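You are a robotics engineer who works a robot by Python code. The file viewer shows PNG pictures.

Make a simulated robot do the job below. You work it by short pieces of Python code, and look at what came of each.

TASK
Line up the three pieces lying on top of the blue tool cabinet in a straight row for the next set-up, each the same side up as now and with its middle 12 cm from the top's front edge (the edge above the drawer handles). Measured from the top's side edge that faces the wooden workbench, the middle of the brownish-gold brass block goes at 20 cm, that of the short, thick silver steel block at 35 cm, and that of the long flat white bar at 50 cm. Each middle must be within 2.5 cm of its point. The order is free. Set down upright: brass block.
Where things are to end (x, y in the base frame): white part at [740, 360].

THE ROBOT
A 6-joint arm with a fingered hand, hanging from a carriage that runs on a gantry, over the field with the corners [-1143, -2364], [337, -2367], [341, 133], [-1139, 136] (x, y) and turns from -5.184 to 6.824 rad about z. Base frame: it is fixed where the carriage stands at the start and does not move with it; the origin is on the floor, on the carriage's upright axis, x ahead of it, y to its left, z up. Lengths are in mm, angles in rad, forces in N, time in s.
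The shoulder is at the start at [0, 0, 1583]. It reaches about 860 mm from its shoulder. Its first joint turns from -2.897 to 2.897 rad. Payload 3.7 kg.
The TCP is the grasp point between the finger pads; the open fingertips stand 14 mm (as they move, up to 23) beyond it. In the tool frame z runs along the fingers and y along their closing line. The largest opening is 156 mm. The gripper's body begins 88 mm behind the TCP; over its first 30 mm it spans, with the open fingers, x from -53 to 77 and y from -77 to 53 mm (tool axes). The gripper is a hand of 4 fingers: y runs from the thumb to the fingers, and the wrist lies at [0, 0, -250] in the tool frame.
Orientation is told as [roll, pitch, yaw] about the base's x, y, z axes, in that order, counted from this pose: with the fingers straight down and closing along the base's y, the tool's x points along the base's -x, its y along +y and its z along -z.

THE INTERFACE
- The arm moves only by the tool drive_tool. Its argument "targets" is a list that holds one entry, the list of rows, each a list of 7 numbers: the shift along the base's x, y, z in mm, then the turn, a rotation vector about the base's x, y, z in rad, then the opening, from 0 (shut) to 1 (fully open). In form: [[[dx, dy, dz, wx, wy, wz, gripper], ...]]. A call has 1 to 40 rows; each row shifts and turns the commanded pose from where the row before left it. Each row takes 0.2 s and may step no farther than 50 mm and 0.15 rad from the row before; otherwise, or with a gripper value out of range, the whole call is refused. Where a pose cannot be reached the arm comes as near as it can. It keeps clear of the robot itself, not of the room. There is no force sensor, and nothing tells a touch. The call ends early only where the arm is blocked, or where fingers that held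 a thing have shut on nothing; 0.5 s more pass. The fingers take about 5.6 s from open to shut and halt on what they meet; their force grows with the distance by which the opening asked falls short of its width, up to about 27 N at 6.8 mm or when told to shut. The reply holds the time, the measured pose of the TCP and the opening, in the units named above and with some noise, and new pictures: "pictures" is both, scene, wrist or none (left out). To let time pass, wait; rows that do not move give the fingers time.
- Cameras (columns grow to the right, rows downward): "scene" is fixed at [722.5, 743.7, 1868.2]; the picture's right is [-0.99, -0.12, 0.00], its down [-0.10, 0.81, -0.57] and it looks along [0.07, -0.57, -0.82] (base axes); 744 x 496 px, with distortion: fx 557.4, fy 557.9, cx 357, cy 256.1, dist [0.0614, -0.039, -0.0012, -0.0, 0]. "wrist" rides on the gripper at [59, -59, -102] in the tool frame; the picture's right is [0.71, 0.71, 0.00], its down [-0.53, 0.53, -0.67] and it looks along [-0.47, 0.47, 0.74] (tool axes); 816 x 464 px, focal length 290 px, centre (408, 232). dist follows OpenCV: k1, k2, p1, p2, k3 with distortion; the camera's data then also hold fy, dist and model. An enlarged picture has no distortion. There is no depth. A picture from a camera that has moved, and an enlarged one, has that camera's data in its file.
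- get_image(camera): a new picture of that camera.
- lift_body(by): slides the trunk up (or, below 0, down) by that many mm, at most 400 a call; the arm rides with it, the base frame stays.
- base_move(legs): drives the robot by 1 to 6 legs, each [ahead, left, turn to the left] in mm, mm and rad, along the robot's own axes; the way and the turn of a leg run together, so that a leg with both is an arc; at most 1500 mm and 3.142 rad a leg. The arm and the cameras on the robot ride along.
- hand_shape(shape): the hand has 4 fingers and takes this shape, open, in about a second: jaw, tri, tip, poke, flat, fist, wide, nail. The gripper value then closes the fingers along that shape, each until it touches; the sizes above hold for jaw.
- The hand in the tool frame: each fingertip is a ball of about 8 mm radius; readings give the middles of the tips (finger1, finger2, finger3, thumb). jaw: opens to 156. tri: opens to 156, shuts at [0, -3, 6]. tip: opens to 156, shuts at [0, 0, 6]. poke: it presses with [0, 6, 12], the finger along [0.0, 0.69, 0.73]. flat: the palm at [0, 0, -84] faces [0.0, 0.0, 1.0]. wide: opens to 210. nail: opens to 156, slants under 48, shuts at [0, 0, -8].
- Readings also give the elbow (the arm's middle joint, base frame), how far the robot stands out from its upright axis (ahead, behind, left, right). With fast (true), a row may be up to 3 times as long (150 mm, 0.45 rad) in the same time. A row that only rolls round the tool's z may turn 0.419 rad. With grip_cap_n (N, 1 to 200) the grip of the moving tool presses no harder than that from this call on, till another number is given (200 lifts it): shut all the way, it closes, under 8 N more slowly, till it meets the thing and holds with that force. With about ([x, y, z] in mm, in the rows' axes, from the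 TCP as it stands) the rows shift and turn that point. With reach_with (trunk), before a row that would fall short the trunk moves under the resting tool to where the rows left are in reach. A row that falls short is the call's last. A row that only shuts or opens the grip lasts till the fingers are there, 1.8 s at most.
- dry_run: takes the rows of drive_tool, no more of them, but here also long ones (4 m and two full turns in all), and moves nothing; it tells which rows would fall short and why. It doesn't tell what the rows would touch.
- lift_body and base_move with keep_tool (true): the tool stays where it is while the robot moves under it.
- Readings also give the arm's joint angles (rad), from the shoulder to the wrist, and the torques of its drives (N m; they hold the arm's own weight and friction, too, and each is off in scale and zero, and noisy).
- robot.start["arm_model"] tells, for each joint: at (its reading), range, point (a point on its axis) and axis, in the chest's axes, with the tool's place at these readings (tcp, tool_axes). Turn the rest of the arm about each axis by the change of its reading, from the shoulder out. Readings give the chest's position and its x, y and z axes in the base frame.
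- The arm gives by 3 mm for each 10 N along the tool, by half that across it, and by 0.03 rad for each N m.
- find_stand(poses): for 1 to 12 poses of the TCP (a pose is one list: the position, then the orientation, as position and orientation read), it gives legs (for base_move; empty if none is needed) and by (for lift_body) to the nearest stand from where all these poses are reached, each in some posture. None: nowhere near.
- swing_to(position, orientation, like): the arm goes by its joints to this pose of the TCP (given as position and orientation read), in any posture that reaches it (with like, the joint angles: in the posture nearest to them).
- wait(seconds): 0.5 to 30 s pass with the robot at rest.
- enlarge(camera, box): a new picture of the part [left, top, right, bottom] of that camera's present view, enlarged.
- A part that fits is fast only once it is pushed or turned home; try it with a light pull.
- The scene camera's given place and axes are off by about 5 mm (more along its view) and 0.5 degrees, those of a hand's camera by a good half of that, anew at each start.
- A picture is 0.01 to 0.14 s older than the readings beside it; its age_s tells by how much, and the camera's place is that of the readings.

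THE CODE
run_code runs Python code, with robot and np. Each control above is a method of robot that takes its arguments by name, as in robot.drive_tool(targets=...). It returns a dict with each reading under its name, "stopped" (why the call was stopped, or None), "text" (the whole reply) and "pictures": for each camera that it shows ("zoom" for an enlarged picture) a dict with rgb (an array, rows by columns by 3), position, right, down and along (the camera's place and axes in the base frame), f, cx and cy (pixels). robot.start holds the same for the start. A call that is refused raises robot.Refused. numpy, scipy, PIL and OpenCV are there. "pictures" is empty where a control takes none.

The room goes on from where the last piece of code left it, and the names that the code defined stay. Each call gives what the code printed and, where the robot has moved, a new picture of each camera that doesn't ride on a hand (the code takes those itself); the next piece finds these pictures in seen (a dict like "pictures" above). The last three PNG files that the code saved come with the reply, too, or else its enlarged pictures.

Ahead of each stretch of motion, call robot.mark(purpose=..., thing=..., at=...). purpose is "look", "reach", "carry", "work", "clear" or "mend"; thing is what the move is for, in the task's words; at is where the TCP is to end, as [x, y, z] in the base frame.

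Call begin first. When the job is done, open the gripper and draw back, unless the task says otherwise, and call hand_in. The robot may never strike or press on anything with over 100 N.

Request:
begin()

```text
The code runs in /workdir/runs/start0.
time_s: 0.0
position: [498.5, 44.0, 1177.5]
orientation: [0.001, -0.001, -0.002]
gripper_width: 155.8
shape: jaw
fingertips: [[85.8, 0.4, 6.4], [0.3, 85.6, 5.7], [-86.5, 0.7, 6.8], [-0.3, -86.1, 6.0]]
joint angles: [-0.087, 0.698, 0.0, 1.312, 0.0, -2.011, -1.484]
joint torques: [-0.51, 16.45, -0.14, 5.65, -0.07, -0.17, 0.12]
elbow: [243.3, 21.7, 1342.1]
trunk travel left (down, up): [-649.0, 30.0]
robot x, y, heading: [-1.8, -3.6, -0.0]
stands out: [593.0, 94.0, 138.0, 94.0]
chest position: [0.5, -0.4, 1580.9]
chest axes: [[1.0, 0.0, 0.0], [0.0, 1.0, 0.0], [0.0, 0.0, 1.0]]
at 0 s; pictures: scene
```

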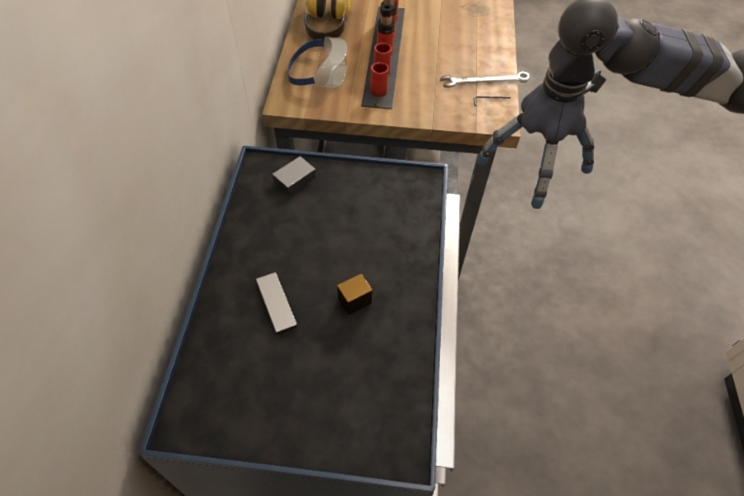

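```python
import json
from PIL import Image
def show(d):
    for k,v in d.items():
        if k=='pictures':
            for c,p in v.items():
                print(c,{a:(b if a!='rgb' else b.shape) for a,b in p.items()})
        else: print(k,v)
show(robot.start)
r=robot.get_image(camera='wrist'); show(r)
W0=r['pictures']['wrist']
Image.fromarray(W0['rgb']).save('w0.png')
r=robot.enlarge(camera='scene',box=[120,120,500,496]); show(r)
Image.fromarray(r['pictures']['zoom']['rgb']).save('z0.png')
```

```text
stopped None
text time_s: 0.0
position: [498.5, 44.0, 1177.5]
orientation: [0.001, -0.001, -0.002]
gripper_width: 155.8
shape: jaw
fingertips: [[85.8, 0.4, 6.4], [0.3, 85.6, 5.7], [-86.5, 0.7, 6.8], [-0.3, -86.1, 6.0]]
joint angles: [-0.087, 0.698, 0.0, 1.312, 0.0, -2.011, -1.484]
joint torques: [-0.51, 16.45, -0.14, 5.65, -0.07, -0.17, 0.12]
elbow: [243.3, 21.7, 1342.1]
trunk travel left (down, up): [-649.0, 30.0]
robot x, y, heading: [-1.8, -3.6, -0.0]
stands out: [593.0, 94.0, 138.0, 94.0]
chest position: [0.5, -0.4, 1580.9]
chest axes: [[1.0, 0.0, 0.0], [0.0, 1.0, 0.0], [0.0, 0.0, 1.0]]
time_s 0.0
position [498.5, 44.0, 1177.5]
orientation [0.001, -0.001, -0.002]
gripper_width 155.8
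shape jaw
fingertips [[85.8, 0.4, 6.4], [0.3, 85.6, 5.7], [-86.5, 0.7, 6.8], [-0.3, -86.1, 6.0]]
joint angles [-0.087, 0.698, 0.0, 1.312, 0.0, -2.011, -1.484]
joint torques [-0.51, 16.45, -0.14, 5.65, -0.07, -0.17, 0.12]
elbow [243.3, 21.7, 1342.1]
trunk travel left (down, up) [-649.0, 30.0]
robot x, y, heading [-1.8, -3.6, -0.0]
stands out [593.0, 94.0, 138.0, 94.0]
chest position [0.5, -0.4, 1580.9]
chest axes [[1.0, 0.0, 0.0], [0.0, 1.0, 0.0], [0.0, 0.0, 1.0]]
scene {'position': array([ 722.5,  743.7, 1868.2]), 'right': array([-0.993 , -0.1181,  0.    ]), 'down': array([-0.0967,  0.8127, -0.5746]), 'along': array([ 0.0679, -0.5706, -0.8184]), 'f': 557.4, 'cx': 357.0, 'cy': 256.1, 'fy': 557.9, 'dist': array([ 0.0614, -0.039 , -0.0012, -0.    ,  0.    ]), 'model': 'radial', 'age_s': 0.028, 'rgb': (496, 744, 3)}
wrist {'position': array([ 441.2,  -17. , 1277.9]), 'right': array([-7.071e-01,  7.071e-01, -6.000e-04]), 'down': array([0.526 , 0.5265, 0.668 ]), 'along': array([ 0.4726,  0.4721, -0.7441]), 'f': 290.1, 'cx': 408.0, 'cy': 232.0, 'age_s': 0.049, 'rgb': (464, 816, 3)}
arm_model {'at': [-0.08709, 0.69831, 0.0, 1.31231, 0.0, -2.0101, -1.4837], 'range': [[-2.86234, 2.86234], [-1.15192, 2.16421], [0.0, 0.0], [0.03491, 2.56563], [-1.46608, 1.46608], [-2.00713, 2.00713], [-3.00197, 3.00197]], 'point': [[0.0, 0.0, 98.4], [0.0, 0.0, 0.0], [65.2, 5.7, -78.0], [244.2, 21.3, -237.3], [432.5, 37.7, -187.2], [498.5, 43.5, -156.0], [498.5, 43.5, -226.0]], 'axis': [[0.0, 0.0, -1.0], [0.0869, -0.9962, 0.0], [0.0, 0.0, 0.0], [0.0869, -0.9962, 0.0], [0.4242, 0.037, -0.9048], [0.087, -0.9962, 0.0], [0.0007, 0.0, -1.0]], 'slides': [False, False, False, False, False, False, False], 'tcp': [498.6, 43.5, -406.4], 'tool_axes': [[-1.0, 0.0, -0.0007], [0.0, 1.0, 0.0], [0.0007, 0.0, -1.0]]}
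stopped None
text taken
taken 
wrist {'position': array([ 441.2,  -17. , 1277.9]), 'right': array([-7.071e-01,  7.071e-01, -6.000e-04]), 'down': array([0.526 , 0.5265, 0.668 ]), 'along': array([ 0.4726,  0.4721, -0.7441]), 'f': 290.1, 'cx': 408.0, 'cy': 232.0, 'age_s': 0.049, 'rgb': (464, 816, 3)}
stopped None
text 1.34 times; it has an f, cx and cy of its own
1.34 times; it has an f, cx and cy of its own 
zoom {'position': array([ 722.5,  743.7, 1868.2]), 'right': array([-0.993 , -0.1181,  0.    ]), 'down': array([-0.0967,  0.8127, -0.5746]), 'along': array([ 0.0679, -0.5706, -0.8184]), 'f': 747.8, 'cx': 433.8, 'cy': 181.4, 'age_s': 0.028, 'rgb': (500, 744, 3)}
at 0 s; pictures: w0.png, z0.png
```

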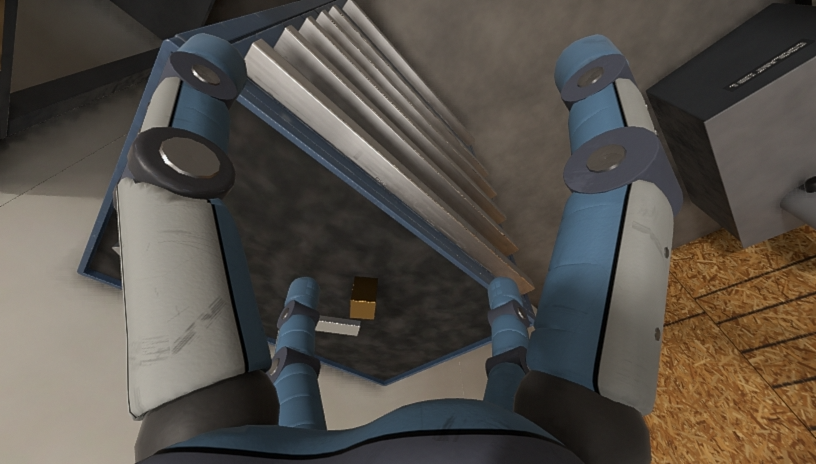

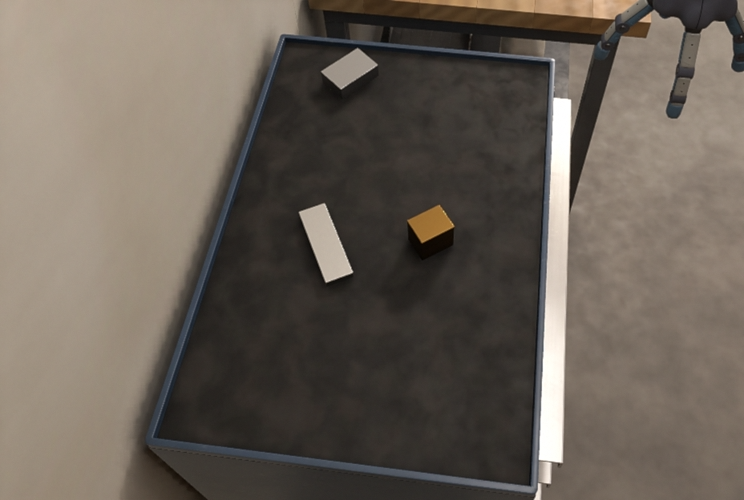

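```python
S0=robot.start['pictures']['scene']
Z={}
for n,b in dict(steel=[248,142,341,204],brass=[308,262,401,324],white=[223,266,331,338]).items():
    r=robot.enlarge(camera='scene',box=b); Z[n]=r['pictures']['zoom']; print(r['text'],Z[n]['f'],Z[n]['cx'],Z[n]['cy'],Z[n]['rgb'].shape)
    im=Z[n]['rgb'].astype(float)/255
    Image.fromarray((im**0.6*255).astype(np.uint8)).save(n+'.png')
```

```text
8.02 times; it has an f, cx and cy of its own 4472.7 872.1 913.9 (500, 744, 3)
8.00 times; it has an f, cx and cy of its own 4461.0 391.9 -44.9 (500, 744, 3)
6.92 times; it has an f, cx and cy of its own 3856.2 923.5 -67.0 (500, 744, 3)
at 0 s; pictures: steel.png, brass.png, white.png
```

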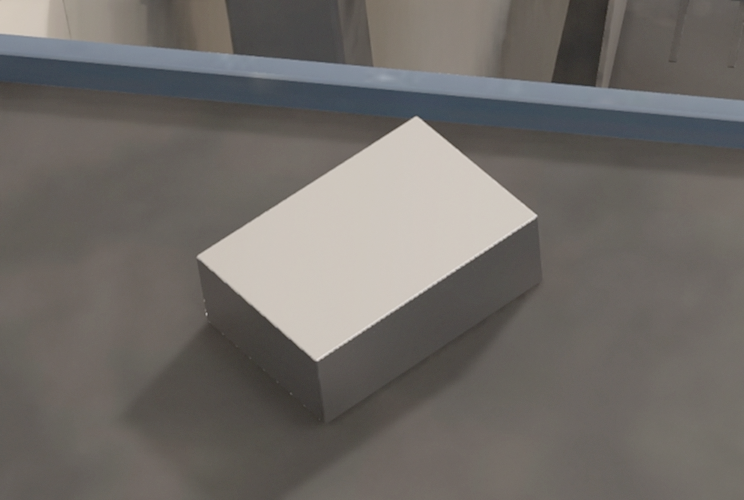

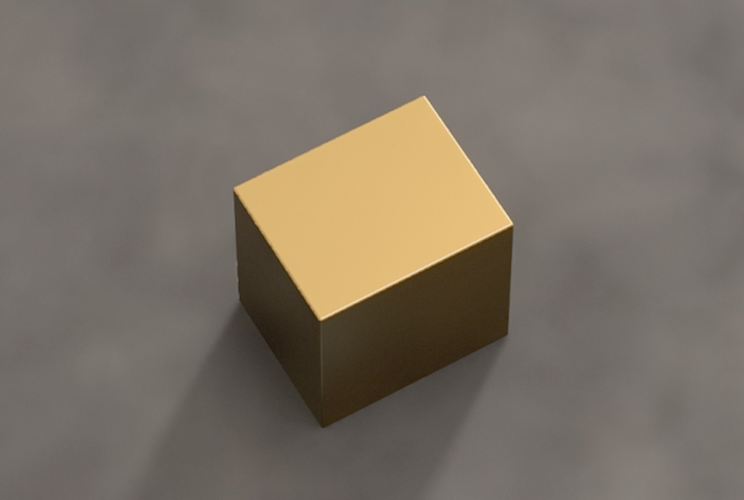

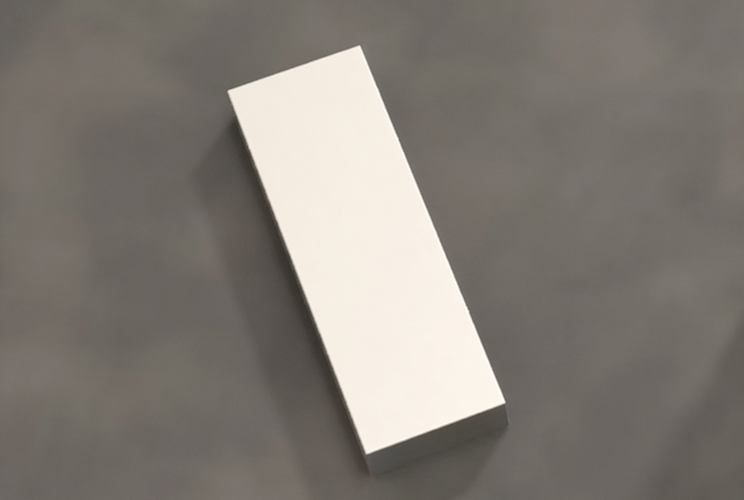

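```python
ims=[]
for n,c in dict(c_bl=(244,148),c_fl=(446,166),c_fr=(435,470),c_br=(144,453)).items():
    b=[c[0]-37,c[1]-25,c[0]+37,c[1]+25]
    r=robot.enlarge(camera='scene',box=b); Z[n]=r['pictures']['zoom']; print(r['text'],Z[n]['f'],Z[n]['cx'],Z[n]['cy'],Z[n]['rgb'].shape)
    im=Z[n]['rgb'].astype(float)/255
    ims.append((im**0.7*255).astype(np.uint8))
Image.fromarray(np.vstack([np.hstack([ims[0],ims[1]]),np.hstack([ims[3],ims[2]])])).save('corners.png')
r=robot.enlarge(camera='wrist',box=[290,260,450,350]); Z['w_a']=r['pictures']['zoom']; print(Z['w_a']['rgb'].shape)
Image.fromarray(((Z['w_a']['rgb']/255)**0.6*255).astype(np.uint8)).save('wa.png')
ims=[]
for n,c in dict(w_fl=(170,45),w_bl=(90,265),w_br=(385,375),w_fr=(530,310)).items():
    b=[c[0]-60,c[1]-34,c[0]+60,c[1]+34]
    r=robot.enlarge(camera='wrist',box=b); Z[n]=r['pictures']['zoom']; print(r['text'],Z[n]['f'],Z[n]['cx'],Z[n]['cy'],Z[n]['rgb'].shape)
    im=Z[n]['rgb'].astype(float)/255
    ims.append((im**0.7*255).astype(np.uint8))
Image.fromarray(np.vstack([np.hstack([ims[0],ims[1]]),np.hstack([ims[2],ims[3]])])).save('wcorners.png')
```

```text
10.05 times; it has an f, cx and cy of its own 5599.6 1500.8 1328.8 (500, 744, 3)
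10.03 times; it has an f, cx and cy of its own 5590.3 -517.4 1149.2 (500, 744, 3)
10.13 times; it has an f, cx and cy of its own 5644.5 -411.5 -1897.0 (500, 744, 3)
10.10 times; it has an f, cx and cy of its own 5627.3 2494.5 -1712.6 (500, 744, 3)
(464, 816, 3)
6.80 times; it has an f, cx and cy of its own 1972.9 2026.4 1503.6 (464, 816, 3)
6.80 times; it has an f, cx and cy of its own 1972.9 2570.4 7.6 (464, 816, 3)
6.80 times; it has an f, cx and cy of its own 1972.9 564.4 -740.4 (464, 816, 3)
6.80 times; it has an f, cx and cy of its own 1972.9 -421.6 -298.4 (464, 816, 3)
at 0 s; pictures: corners.png, wa.png, wcorners.png
```

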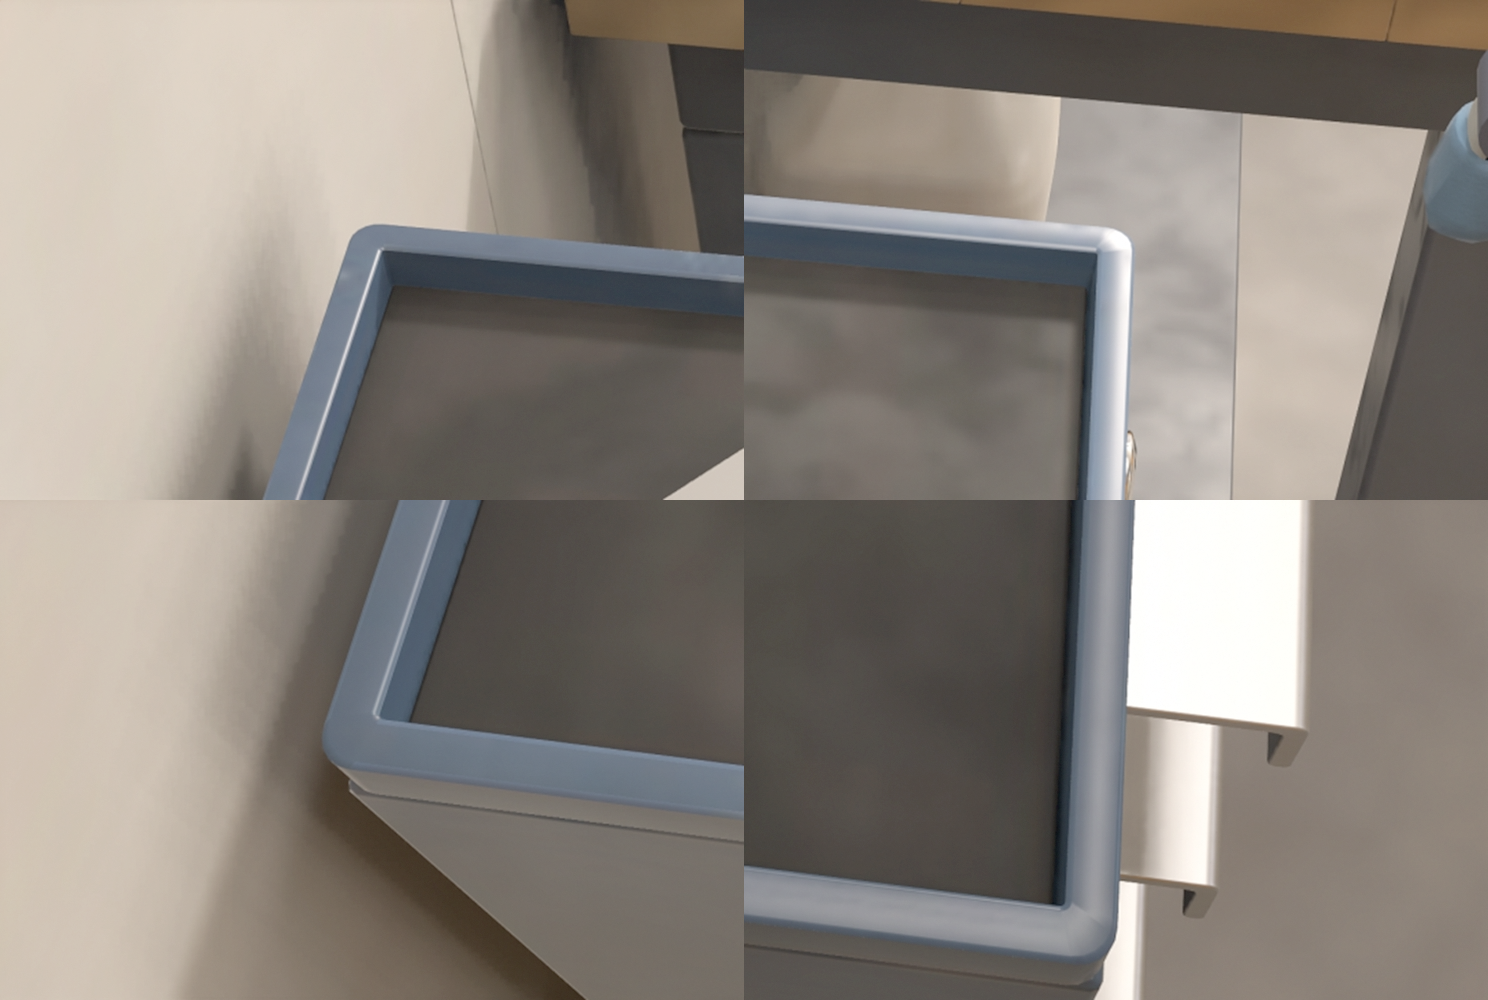

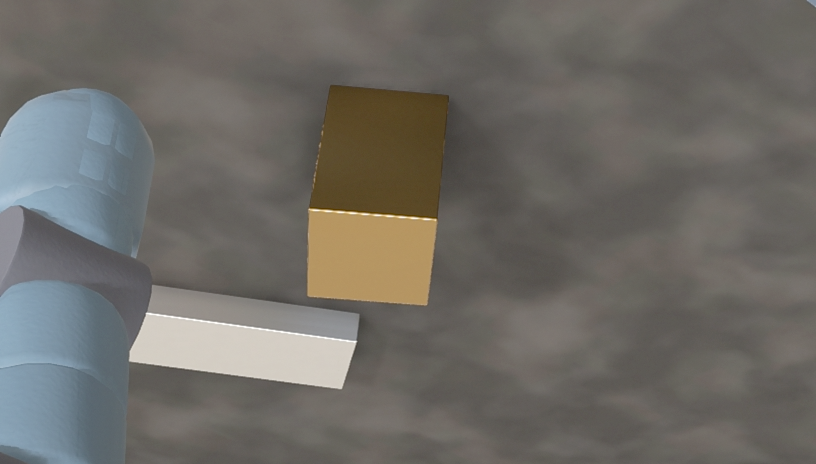

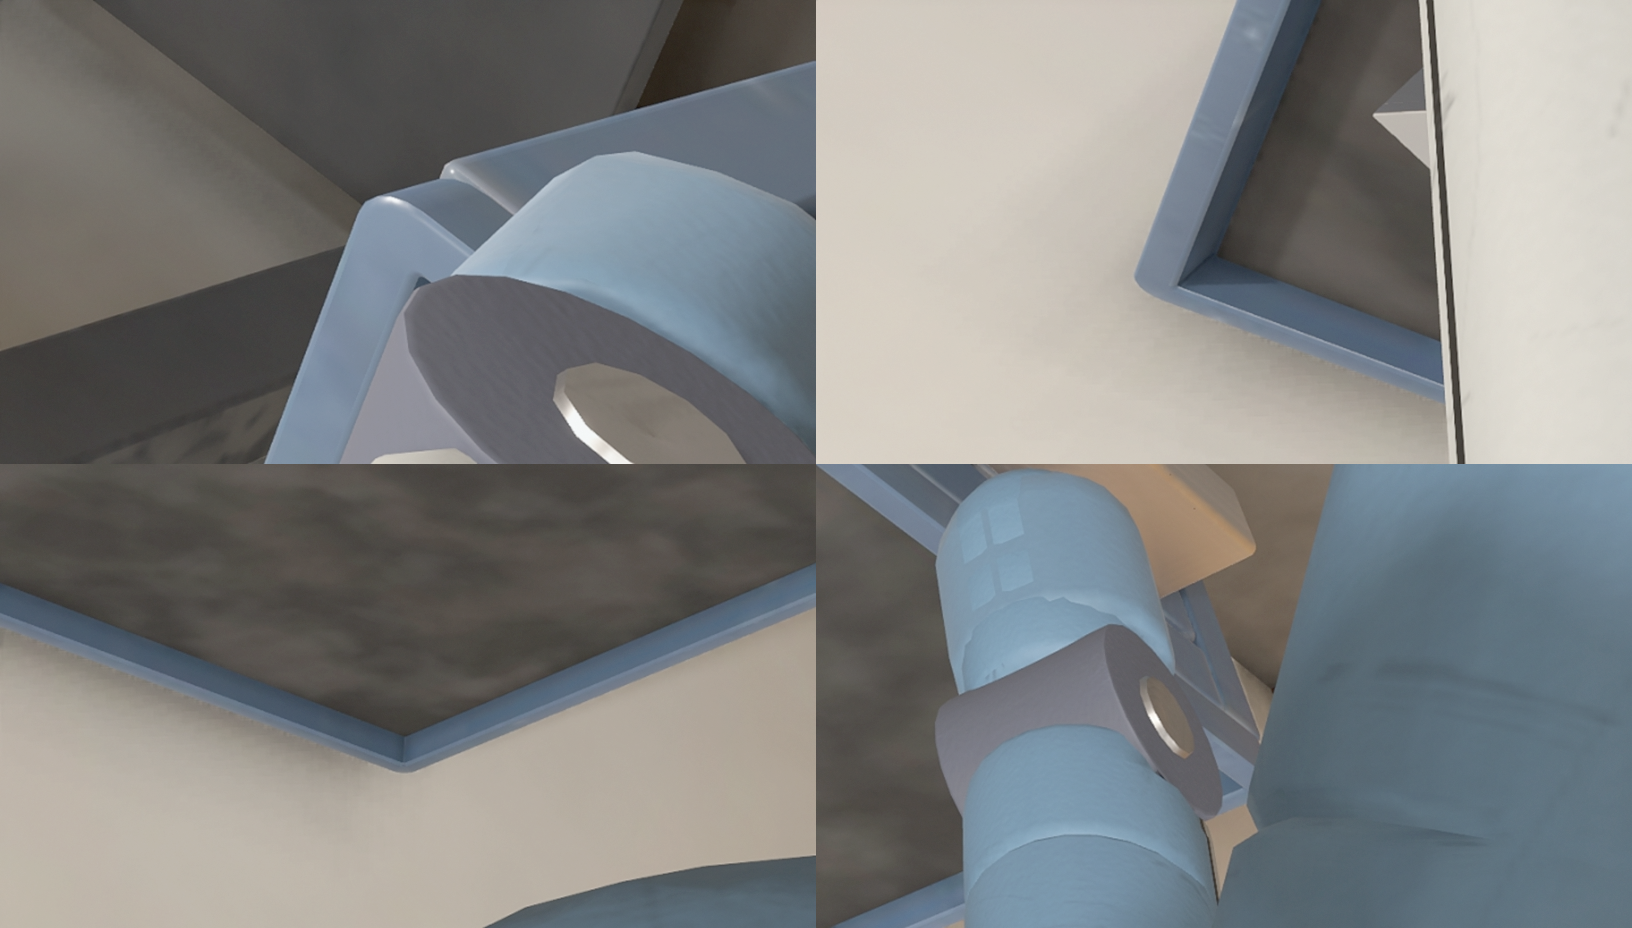

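```python
def ray(p,u,v):
    d=np.array(p['along'])+np.array(p['right'])*(u-p['cx'])/p['f']+np.array(p['down'])*(v-p['cy'])/p.get('fy',p['f'])
    return np.array(p['position'],float),d/np.linalg.norm(d)
def tri(*rs):
    A=np.zeros((3,3));b=np.zeros(3)
    for o,d in rs:
        M=np.eye(3)-np.outer(d,d);A+=M;b+=M@o
    x=np.linalg.solve(A,b)
    return x,[float(np.linalg.norm(np.cross(x-o,d))) for o,d in rs]
def atz(p,u,v,z):
    o,d=ray(p,u,v);return o+d*(z-o[2])/d[2]
def proj(p,X):
    d=np.array(X,float)-p['position'];z=d@p['along']
    return np.array([p['cx']+p['f']*(d@p['right'])/z,p['cy']+p['f']*(d@p['down'])/z])
np.set_printoptions(precision=1,suppress=True)
M=dict(
rim_bl=(('c_bl',383,250),('w_bl',362,287)),
rim_fl=(('c_fl',353,250),('w_fl',415,272)),
rim_fr=(('c_fr',324,408),('w_fr',429,323)),
rim_br=(('c_br',377,217),('w_br',404,298)),
flo_bl=(('c_bl',393,287),('w_bl',401,254)),
A=(('brass',234,189),('w_a',307,296)),B=(('brass',425,96),('w_a',309,209)),C=(('brass',513,225),('w_a',437,218)),D=(('brass',321,320),('w_a',428,305)),
Cb=(('brass',508,335),('w_a',449,95)),
R=(('white',505,403),('w_a',356,341)),S=(('white',366,454),('w_a',342,388)),Rb=(('white',508,424),('w_a',359,314)),
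st=(('steel',417,117),('w_bl',1373-816,115)))
for k,(a,b) in M.items():
    x,e=tri(ray(Z[a[0]],*a[1:]),ray(Z[b[0]],*b[1:]));print(k,x,np.round(e,1))
```

```text
rim_bl [1079.2 -137.3  973.8] [6. 6.]
rim_fl [ 632.7 -133.7  977.1] [5. 5.]
rim_fr [635.1 527.2 969.4] [1.3 1.3]
rim_br [1080.8  527.1  969.5] [3.6 3.6]
flo_bl [1078.4 -136.6  963.3] [5.9 5.9]
A [ 818.7  218.4 1012.4] [3.5 3.5]
B [ 778.7  188.6 1012.7] [3.5 3.5]
C [ 755.1  220.  1012.1] [3.5 3.5]
D [ 794.6  250.  1012.5] [3.6 3.6]
Cb [755.1 220.  963.5] [3.4 3.4]
R [884.4 285.3 974.6] [3.7 3.7]
S [917.4 304.2 974.5] [3.9 3.9]
Rb [884.7 285.2 962.7] [3.7 3.7]
st [ 948.3 -111.9  989.6] [5.6 5.6]
at 0 s; pictures: none, as the robot has not moved
```

```python
r=robot.enlarge(camera='scene',box=[460,115,610,215]); Z['hand0']=r['pictures']['zoom']
import cv2
from scipy.spatial.transform import Rotation as Rot
R0=np.diag([-1.,1,-1])
def Rtool(o): return Rot.from_euler('xyz',o).as_matrix()@R0
def tips(st): return np.array(st['position'])+np.array(st['fingertips'])@Rtool(st['orientation']).T
im=((Z['hand0']['rgb']/255)**0.7*255).astype(np.uint8).copy()
for t in tips(robot.start):
    uv=proj(Z['hand0'],t); rad=8*Z['hand0']['f']/((t-Z['hand0']['position'])@Z['hand0']['along']); print(t,uv,rad)
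    cv2.circle(im,(int(uv[0]),int(uv[1])),int(rad),(255,0,0),1)
Image.fromarray(im).resize((1488,1000),Image.LANCZOS).save('hand0.png')
im=W0['rgb'].copy()
for t in tips(robot.start):
    uv=proj(W0,t); rad=8*W0['f']/((t-W0['position'])@W0['along']); print(t,uv,rad)
    cv2.circle(im,(int(uv[0]),int(uv[1])),int(rad),(255,0,0),1)
Image.fromarray(im).resize((1632,928),Image.LANCZOS).save('w0.png')
for n,z,pts in [('steel',988,[(197,257),(417,117),(538,215),(317,361)]),('steel',962,[(207,320),(543,281),(326,423)]),('white',974.5,[(228,91),(360,45),(505,403),(366,454)]),('brass',1012,[(234,189),(425,96),(513,225),(321,320)])]:
    P=np.array([atz(Z[n],*p,z) for p in pts]);print(n,P,P.mean(0),np.linalg.norm(P-np.roll(P,1,0),axis=1))
```

```text
[ 412.7   44.6 1171. ] [638.1 297.2] 23.615529473694888
[ 498.4  129.6 1171.9] [399.1 464.3] 24.74830129580558
[ 585.    44.5 1170.8] [125.1 253.9] 23.322649418346337
[ 498.6  -42.1 1171.4] [365.5  99. ] 22.321985853520037
[ 412.7   44.6 1171. ] [602.4  67.4] 24.393833395919863
[ 498.4  129.6 1171.9] [512.9 292.4] 13.25262449304432
[ 585.    44.5 1170.8] [312.6 291.9] 13.132907593980812
[ 498.6  -42.1 1171.4] [229.1  65.9] 24.55034551305655
steel [[1000.7  -62.3  988. ]
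 [ 951.4 -121.   988. ]
 [ 912.4  -88.4  988. ]
 [ 961.7  -29.4  988. ]] [956.5 -75.2 988. ] [51.  76.6 50.8 76.9]
steel [[1001.4  -63.4  962. ]
 [ 912.6  -88.5  962. ]
 [ 962.2  -30.6  962. ]] [958.7 -60.8 962. ] [51.2 92.3 76.2]
white [[980.5 196.  974.5]
 [947.4 176.8 974.5]
 [887.4 282.3 974.5]
 [920.4 301.1 974.5]] [933.9 239.  974.5] [121.1  38.2 121.4  38. ]
brass [[ 821.4  215.2 1012. ]
 [ 781.3  185.1 1012. ]
 [ 757.7  217.2 1012. ]
 [ 797.5  246.8 1012. ]] [ 789.5  216.1 1012. ] [39.6 50.1 39.9 49.6]
at 0 s; pictures: hand0.png, w0.png
```

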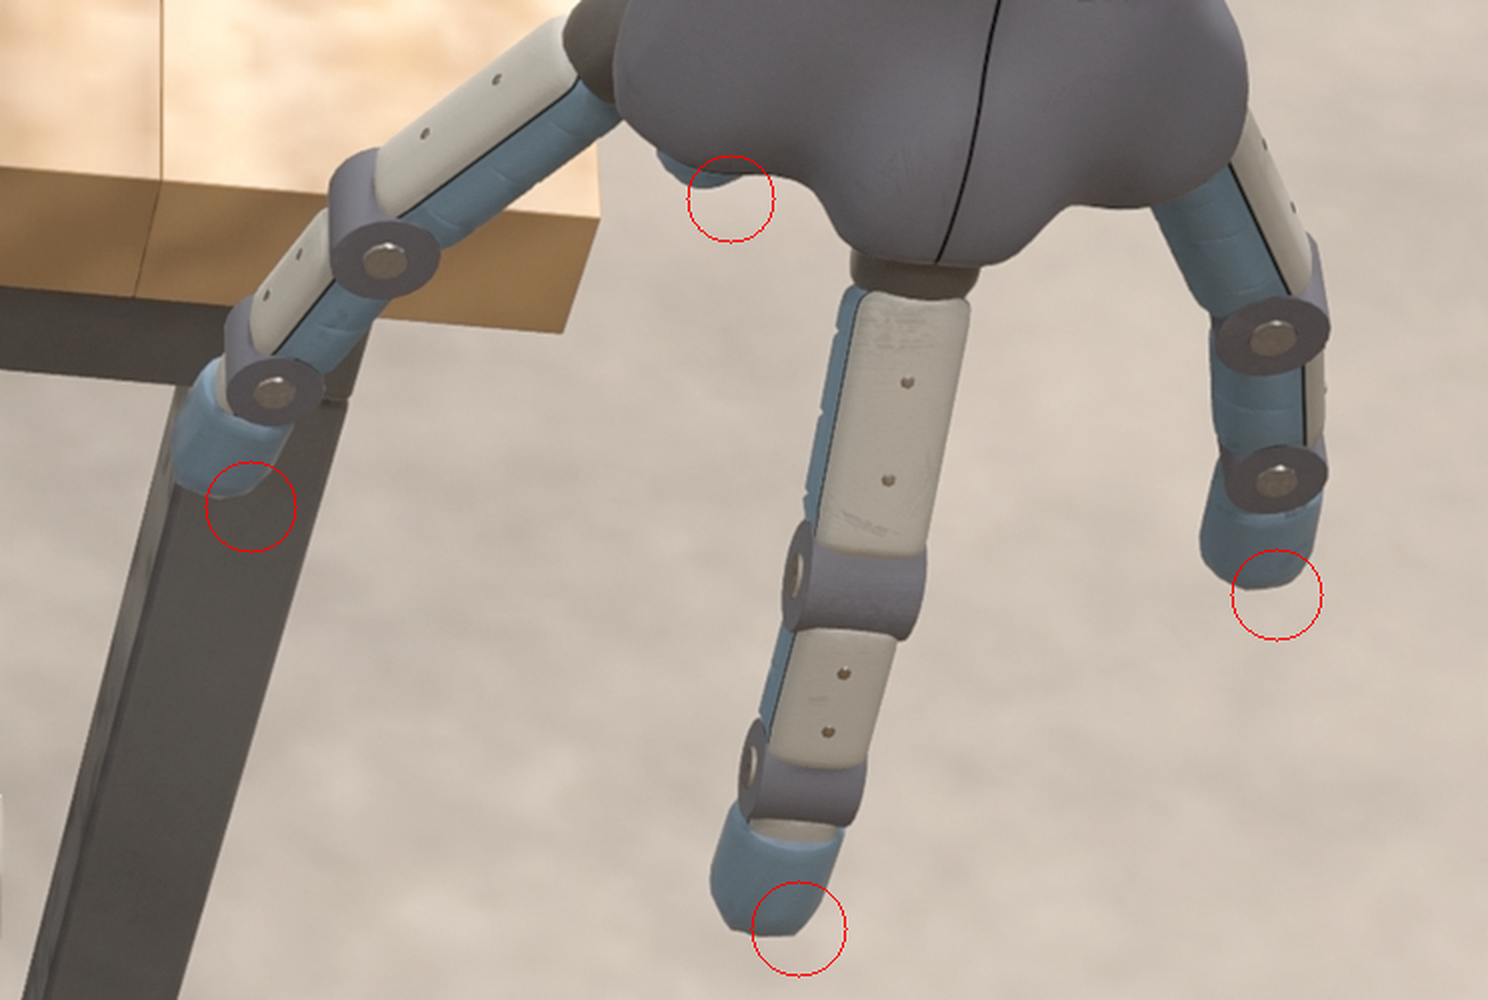

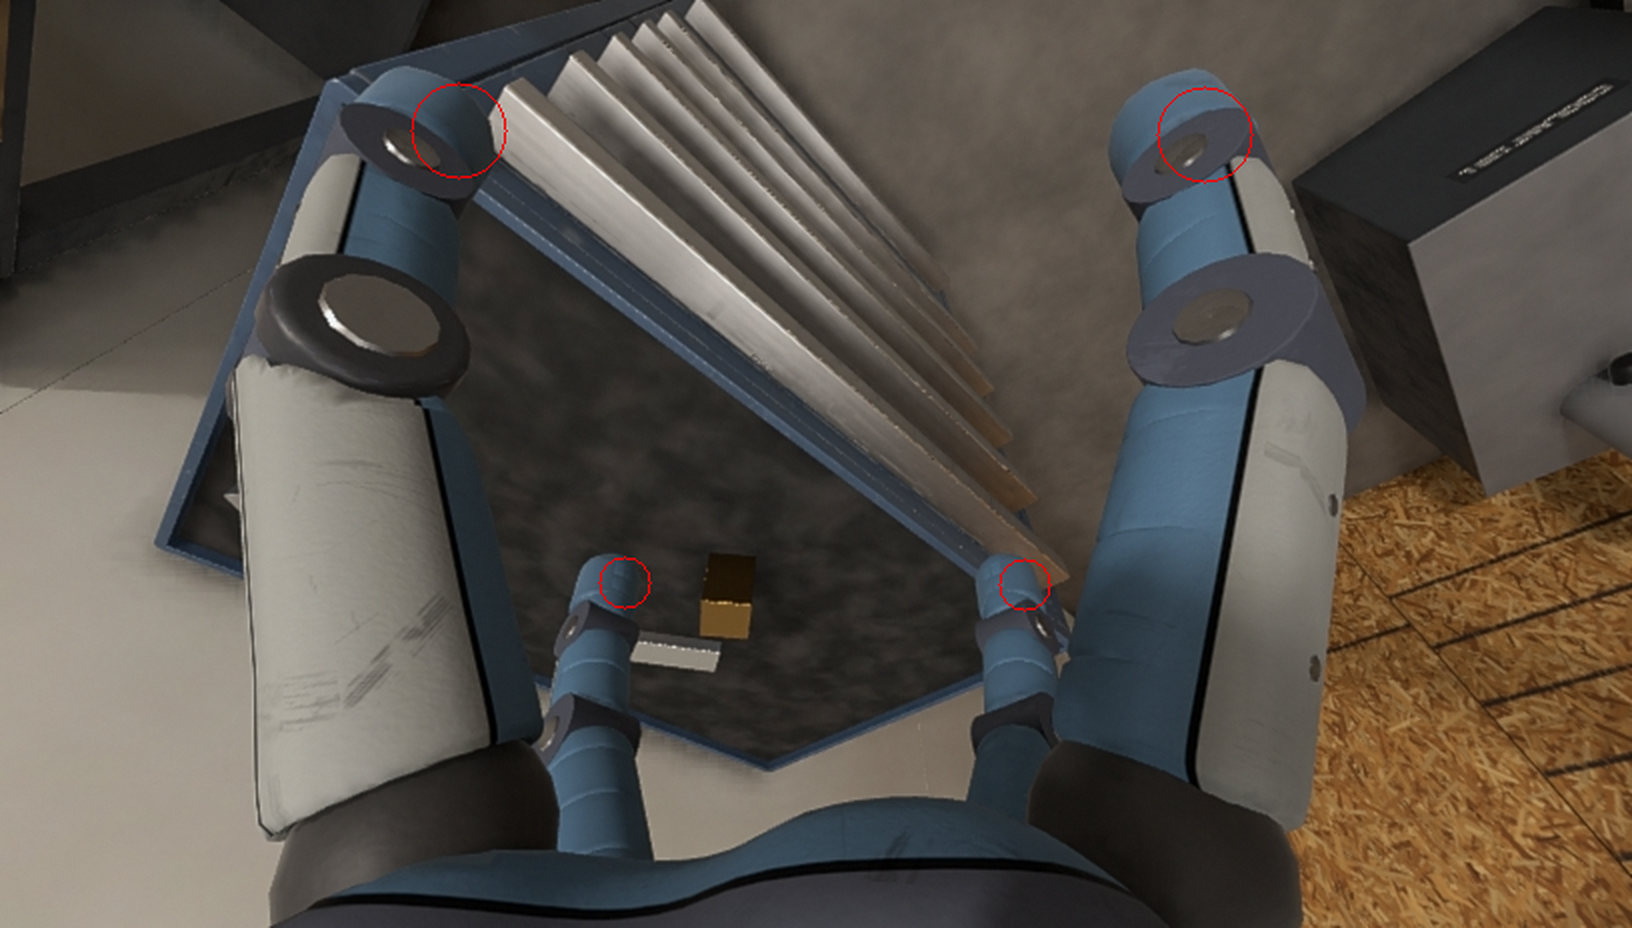

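```python
from scipy.optimize import least_squares
Z['W0']=W0
ISW=lambda n: n.startswith('w_') or n.startswith('W')
def corr(p,c):
    B=np.array([p['right'],p['down'],p['along']]).T
    B2=B@Rot.from_rotvec(c[3:6]).as_matrix()
    q=dict(p);q['position']=np.array(p['position'])+B@c[:3];q['right'],q['down'],q['along']=B2.T
    return q
# box: cx,cy,yaw,L,W,H
init=dict(cab=[857,196,0,446,660,10],brass=[789,216,0.64,50,40,50],steel=[956,-75,0.87,77,51,26],white=[934,239,-1.05,121,38,12])
def corner(b,z0,s):
    c,sn=np.cos(b[2]),np.sin(b[2]);x,y=s[0]*b[3]/2,s[1]*b[4]/2
    return np.array([b[0]+c*x-sn*y,b[1]+sn*x+c*y,z0+s[2]*b[5]])
OBS=[]
def add(img,obj,top,*uvs,boxes=init,z0=962,cam=None):
    for uv in uvs:
        p=Z[img] if cam is None else cam(img)
        s=min([(a,b,top) for a in(-1,1) for b in(-1,1)],key=lambda s:np.linalg.norm(proj(p,corner(boxes[obj],z0,s))-uv))
        OBS.append((img,obj,s,np.array(uv,float)))
for k in ['rim_bl','rim_fl','rim_fr','rim_br']:
    for o in M[k]: add(o[0],'cab',1,o[1:])
add('c_bl','cab',0,(393,287));add('c_fl','cab',0,(342,289));add('w_bl','cab',0,(401,254));add('w_br','cab',0,(404,272))
add('brass','brass',1,(234,189),(425,96),(513,225),(321,320));add('brass','brass',0,(239,301),(323,428),(508,335))
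add('w_a','brass',1,(309,209),(437,218),(307,296),(428,305));add('w_a','brass',0,(331,85),(449,95))
add('white','white',1,(228,91),(360,45),(505,403),(366,454));add('white','white',0,(508,424),(370,475))
add('w_a','white',1,(356,341),(342,388));add('w_a','white',0,(359,314))
add('steel','steel',1,(197,257),(417,117),(538,215),(317,361));add('steel','steel',0,(207,320),(543,281),(326,423))
add('w_bl','steel',1,(557,115))
T0=np.array(robot.start['position'])+np.array([[86,0,6],[0,86,6],[-86,0,6],[0,-86,6]])@R0.T
KN=[('hand0',T0[i],np.array(uv)/2,1.2) for i,uv in enumerate([(1257,545),(772,890),(222,450),(704,143)])]+[('W0',T0[i],np.array(uv)/2,1.5) for i,uv in enumerate([(1172,124),(1003,585),(603,583),(425,122)])]
names=list(init)
def unpack(x): return x[:6],x[6:12],x[12],{n:x[13+6*i:19+6*i] for i,n in enumerate(names)}
def res(x):
    cs,cw,z0,bx=unpack(x);out=[cs/[4,4,7,.007,.007,.007],cw/[2.5,2.5,4,.004,.004,.004]]
    C={n:corr(Z[n],cw if ISW(n) else cs) for n in set([o[0] for o in OBS]+[k[0] for k in KN])}
    for img,obj,s,uv in OBS:
        X=corner(bx[obj],z0,s);p=C[img];d=(X-p['position'])@p['along']
        out.append((proj(p,X)-uv)*d/p['f']/(0.7 if obj=='cab' else 0.4))
    for img,X,uv,sg in KN:
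        p=C[img];d=(X-p['position'])@p['along'];out.append((proj(p,X)-uv)*d/p['f']/sg)
    return np.concatenate(out)
x0=np.r_[np.zeros(12),962,np.concatenate([init[n] for n in names])]
sol=least_squares(res,x0,x_scale='jac');sd=np.sqrt(np.diag(np.linalg.inv(sol.jac.T@sol.jac)))
np.set_printoptions(precision=3,suppress=True,linewidth=160)
cs,cw,ZT,BX=unpack(sol.x);print(cs,cw,ZT,sd[12],np.sqrt(np.mean(sol.fun**2)),np.abs(sol.fun).max())
for n in names: print(n,BX[n],unpack(sd)[3][n])
```

```text
[ 3.171  0.571 10.927 -0.008  0.005 -0.003] [ 5.346  0.56  -1.062 -0.003  0.001  0.   ] 964.9621750364432 1.421725808569311 0.6458203573764827 2.1383001868283484
cab [847.617 201.346  -0.003 438.469 655.636   9.678] [1.853 1.476 0.003 2.149 3.027 0.407]
brass [779.751 225.166   0.645  49.093  39.093  48.864] [1.492 1.328 0.005 0.361 0.295 0.396]
steel [942.911 -58.381   0.87   74.891  49.646  24.953] [2.271 1.494 0.005 0.465 0.426 0.381]
white [921.345 248.378  -1.053 118.173  37.385  12.071] [2.152 1.684 0.004 0.706 0.356 0.355]
at 0 s; pictures: none, as the robot has not moved
```

```python
AM=robot.start['arm_model'];Q0=np.array(AM['at']);RG=np.array(AM['range'])
def fk(q):
    p=np.array(AM['tcp'],float);R=np.array(AM['tool_axes']).T
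    for i in range(6,-1,-1):
        a=np.array(AM['axis'][i]);
        if not a.any(): continue
        Ri=Rot.from_rotvec(a/np.linalg.norm(a)*(q[i]-Q0[i])).as_matrix();c=np.array(AM['point'][i])
        p=c+Ri@(p-c);R=Ri@R
    return p,R
IDX=[0,1,3,4,5,6]
def ik(p,R,chest,head=0):
    H=Rot.from_euler('z',-head).as_matrix();p=H@(np.array(p,float)-chest);R=H@R
    def f(x):
        q=Q0.copy();q[IDX]=x;pp,RR=fk(q)
        return np.r_[pp-p,300*Rot.from_matrix(RR@R.T).as_rotvec()]
    s=least_squares(f,Q0[IDX]);return s.x,round(np.linalg.norm(s.fun),1),round(np.linalg.norm(p-250*R[:,2]),1)
def ori(yaw,lean=0,az=0):
    # lean>0: fingertips point outward along azimuth az
    return Rot.from_rotvec(lean*np.array([np.sin(az),-np.cos(az),0])).as_matrix()@Rot.from_euler('z',yaw).as_matrix()@R0
for nm,p,R,ch in [('b_above',[780,225,1177],ori(.645),[220,105,1581]),('b_pick',[780,225,1000],ori(.645),[220,105,1420]),('b_place',[740,61,1000],ori(0),[220,105,1420]),('b_up',[740,61,1045],ori(0,0.03),[220,105,1420]),
  ('s_above',[943,-58,1050],ori(.87,.14,.07),[335,-100,1420]),('s_pick',[943,-58,986],ori(.87,.14,.07),[335,-100,1420]),('s_place',[740,211,986],ori(1.57,.14,.77),[335,-100,1420]),('s_up',[740,211,1035],ori(1.57,.14,.77),[335,-100,1420]),
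  ('w_pick',[921,248,981],ori(-1.053),[338,130,1325]),('w_place',[740,361,981],ori(-1.57),[338,130,1450]),('w_up',[740,361,1010],ori(-1.57),[338,130,1450])]:
    print(nm,*ik(p,R,np.array(ch)))
print(robot.dry_run(targets=[[[60,73,0,0,0,.645,.5]]])['text'])
for dx in [80,85,88,91]:
    print(dx,ik([498.5+dx,44,1177.5],ori(0),np.array([0,0,1583])),robot.dry_run(targets=[[[dx,0,0,0,0,0,1]]])['text'])
```

```text
b_above [-0.211  1.002  0.698  0.    -1.701 -2.005] 0.0 593.1
b_pick [-0.211  1.006  0.63   0.    -1.637 -2.005] 0.0 597.4
b_place [ 0.084  0.76   1.139  0.    -1.899 -1.655] 0.0 548.8
b_up [ 0.085  0.777  1.278  0.006 -2.025 -1.661] 0.0 529.4
s_above [-0.069  1.022  0.774  0.002 -1.656 -2.373] 0.0 587.5
s_pick [-0.069  1.039  0.497 -0.001 -1.396 -2.371] 0.0 604.1
s_place [-0.655  0.594  1.394  0.058 -1.85  -2.54 ] 0.0 511.2
s_up [-0.653  0.648  1.487  0.04  -1.996 -2.523] 0.0 495.4
w_pick [-0.2    1.178  0.538  0.    -1.716 -0.318] 0.0 602.2
w_place [-0.522  0.53   1.385  0.    -1.915  0.521] 0.0 512.8
w_up [-0.522  0.553  1.455  0.    -2.008  0.521] 0.0 501.1
every row is in reach
fingertips at the last pose, as now bent (base frame): [[490.0, 65.0, 1170.0], [507.0, 185.0, 1170.0], [627.0, 168.0, 1170.0], [610.0, 48.0, 1170.0]]
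80 (array([-0.076,  1.059,  0.571,  0.   , -1.63 , -1.495]), np.float64(0.0), np.float64(600.6)) every row is in reach
fingertips at the last pose, as now bent (base frame): [[493.0, 43.0, 1170.0], [579.0, 129.0, 1170.0], [665.0, 43.0, 1170.0], [579.0, -43.0, 1170.0]]
85 (array([-0.075,  1.112,  0.455, -0.004, -1.567, -1.492]), np.float64(0.0), np.float64(605.5)) every row is in reach
fingertips at the last pose, as now bent (base frame): [[498.0, 43.0, 1170.0], [584.0, 129.0, 1170.0], [670.0, 43.0, 1170.0], [584.0, -43.0, 1170.0]]
88 (array([-0.075,  1.166,  0.335, -0.   , -1.501, -1.496]), np.float64(0.0), np.float64(608.4)) every row is in reach
fingertips at the last pose, as now bent (base frame): [[501.0, 43.0, 1170.0], [587.0, 129.0, 1170.0], [673.0, 43.0, 1170.0], [587.0, -43.0, 1170.0]]
91 (array([-0.075,  1.211,  0.235, -0.   , -1.442, -1.496]), np.float64(1.7), np.float64(611.2)) every row is in reach
fingertips at the last pose, as now bent (base frame): [[504.0, 43.0, 1170.0], [590.0, 129.0, 1170.0], [676.0, 43.0, 1170.0], [590.0, -43.0, 1170.0]]
at 0 s; pictures: scene
```

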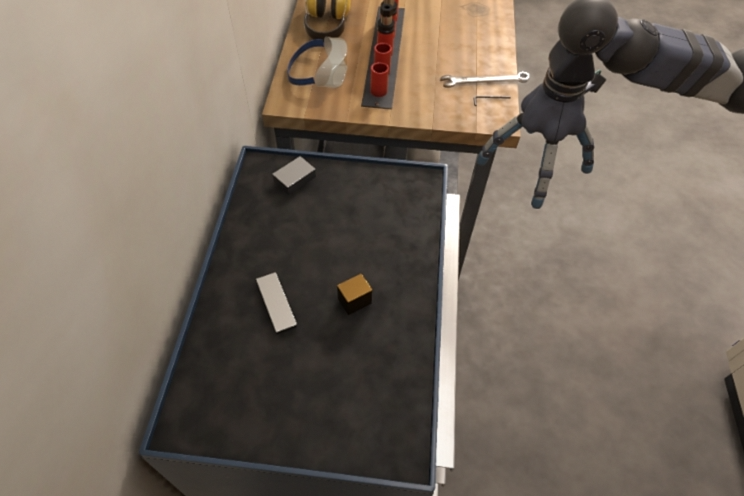

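```python
def brief(r):
    global ST
    ST=r
    print({k:r[k] for k in ['stopped','time_s','position','orientation','gripper_width','fingertips','joint angles','joint torques','robot x, y, heading','chest position'] if k in r})
def zoom_at(cam,X,name,half_mm=70,full=None):
    p=full if full is not None else (S0 if cam=='scene' else robot.get_image(camera=cam)['pictures'][cam])
    q=corr(p,cs if cam=='scene' else cw);uv=proj(q,X);d=(np.array(X)-q['position'])@q['along']
    H,W=p['rgb'].shape[:2];hh=min(max(half_mm*p['f']/d,H/14),H/2);hw=hh*W/H
    u=np.clip(uv[0],hw,W-hw);v=np.clip(uv[1],hh,H-hh)
    Z[name]=robot.enlarge(camera=cam,box=[int(u-hw),int(v-hh),int(u+hw),int(v+hh)])['pictures']['zoom'];return Z[name]
def gam(im,g=.65): return ((im/255)**g*255).astype(np.uint8)
def overlay(name,objs=None):
    p=corr(Z[name],cw if ISW(name) else cs);im=gam(Z[name]['rgb']).copy()
    for n in (objs or BX):
        for s in [(a,b,c) for a in(-1,1) for b in(-1,1) for c in (0,1)]:
            X=corner(BX[n],ZT,s)
            if (X-p['position'])@p['along']>10:
                uv=proj(p,X);cv2.circle(im,(int(round(uv[0])),int(round(uv[1]))),2,(255,0,0) if s[2] else (0,255,0),-1)
    return im
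robot.mark(purpose='reach',thing='brass block',at=[780,225,1000])
r=robot.base_move(legs=[[220,108,0]]);brief(r)
Z['W1']=robot.get_image(camera='wrist')['pictures']['wrist'];ST1=r
zoom_at('wrist',[780,225,990],'w_b1',55,Z['W1']);zoom_at('wrist',[921,248,970],'w_w1',70,Z['W1']);zoom_at('scene',r['position'],'hand1',100)
Image.fromarray(overlay('W1')).save('a.png');Image.fromarray(np.vstack([overlay('w_b1'),overlay('w_w1')])).save('b.png')
```

```text
{'stopped': None, 'time_s': 1.9, 'position': [717.8, 152.8, 1175.5], 'orientation': [0.001, -0.001, 0.0], 'gripper_width': 155.8, 'fingertips': [[85.8, 0.4, 6.4], [0.3, 85.6, 5.7], [-86.5, 0.7, 6.8], [-0.3, -86.1, 6.0]], 'joint angles': [-0.087, 0.698, 0.0, 1.312, 0.0, -2.011, -1.484], 'joint torques': [-0.3, 15.3, -0.32, 5.64, 0.03, -0.05, 0.06], 'robot x, y, heading': [220.1, 107.1, -0.002], 'chest position': [219.3, 107.7, 1581.9]}
at 2 s; pictures: scene, a.png, b.png
```

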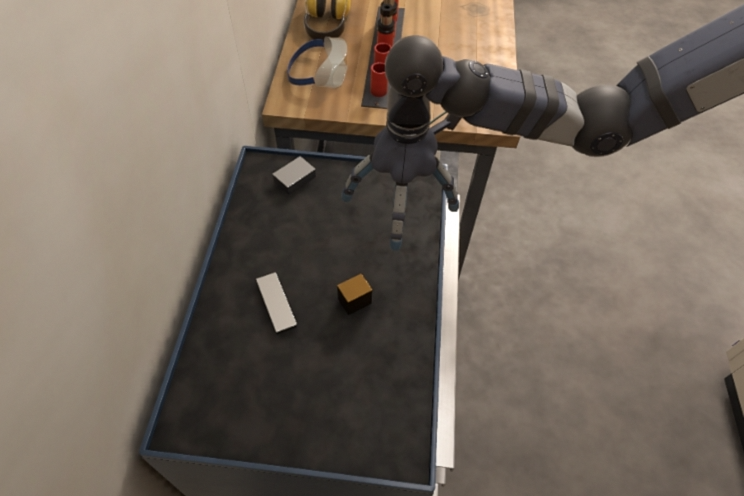

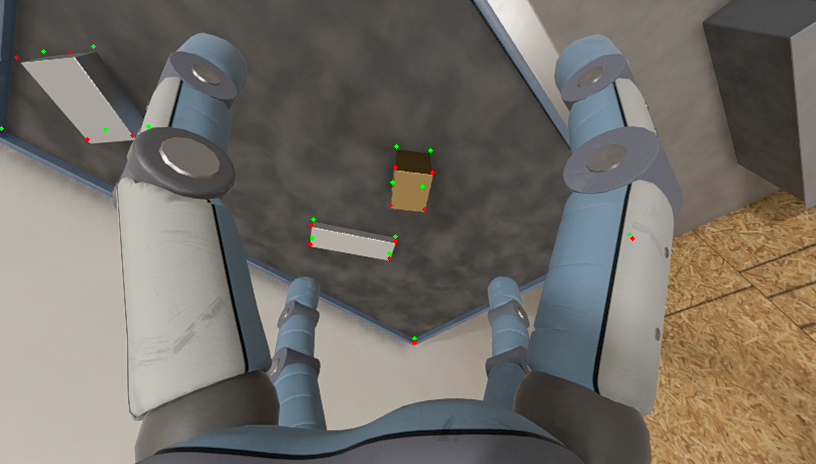

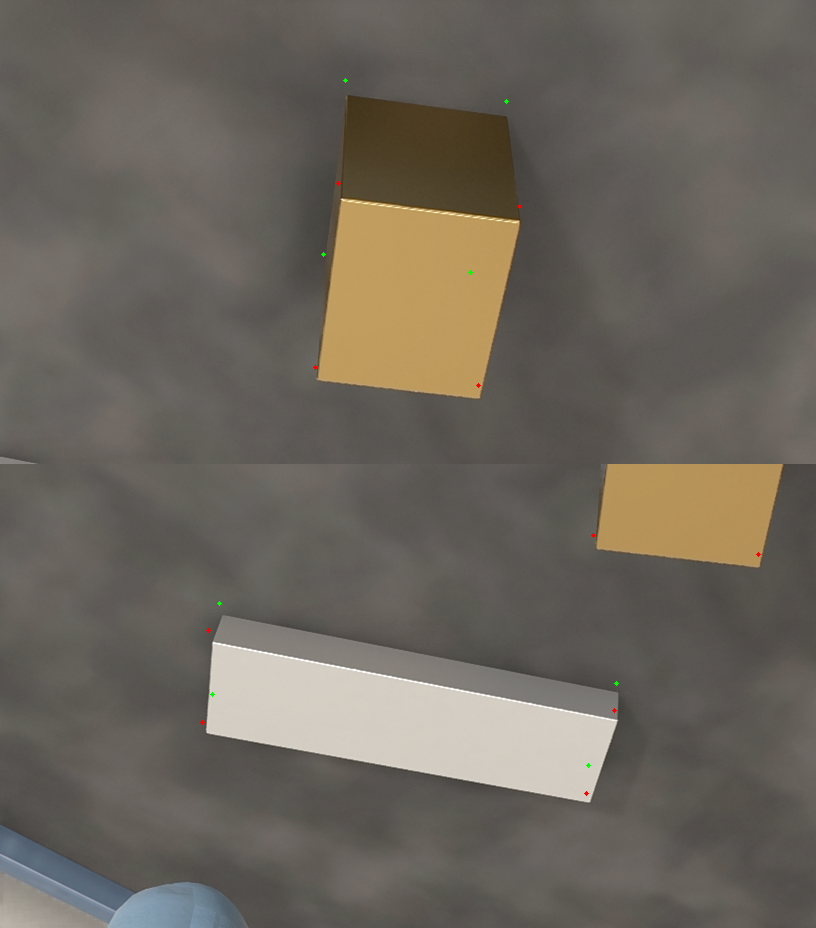

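```python
Z['w_s1']=robot.enlarge(camera='wrist',box=[0,35,204,151])['pictures']['zoom']
Z['w_br1']=robot.enlarge(camera='wrist',box=[354,306,474,374])['pictures']['zoom']
Image.fromarray(np.vstack([gam(Z['w_s1']['rgb']),gam(Z['w_br1']['rgb'])])).save('a.png')
im=gam(Z['hand1']['rgb']).copy();p=corr(Z['hand1'],cs)
for t in tips(ST1):
    uv=proj(p,t); rad=8*p['f']/((t-p['position'])@p['along']); print(t,uv,rad)
    cv2.circle(im,(int(round(uv[0])),int(round(uv[1]))),int(round(rad)),(255,0,0),1)
Image.fromarray(im).resize((1488,1000),Image.LANCZOS).save('b.png')
for n in ['W0','w_a','W1','w_b1','w_s1']: print(n,Z[n]['position'],Z[n]['along'])
```

```text
[ 632.006  153.206 1169.015] [586.051 282.279] 19.926827391779398
[ 717.506  238.406 1169.885] [356.927 431.023] 20.949082279108644
[ 804.307  153.507 1168.787] [160.333 242.995] 19.690574284423125
[ 718.106   66.706 1169.414] [387.538 106.377] 18.792166262050493
W0 [ 441.2  -17.  1277.9] [ 0.473  0.472 -0.744]
w_a [ 441.2  -17.  1277.9] [ 0.473  0.472 -0.744]
W1 [ 660.4   93.9 1278.2] [ 0.472  0.473 -0.744]
w_b1 [ 660.4   93.9 1278.2] [ 0.472  0.473 -0.744]
w_s1 [ 660.4   93.9 1278.2] [ 0.472  0.473 -0.744]
at 2 s; pictures: a.png, b.png
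```

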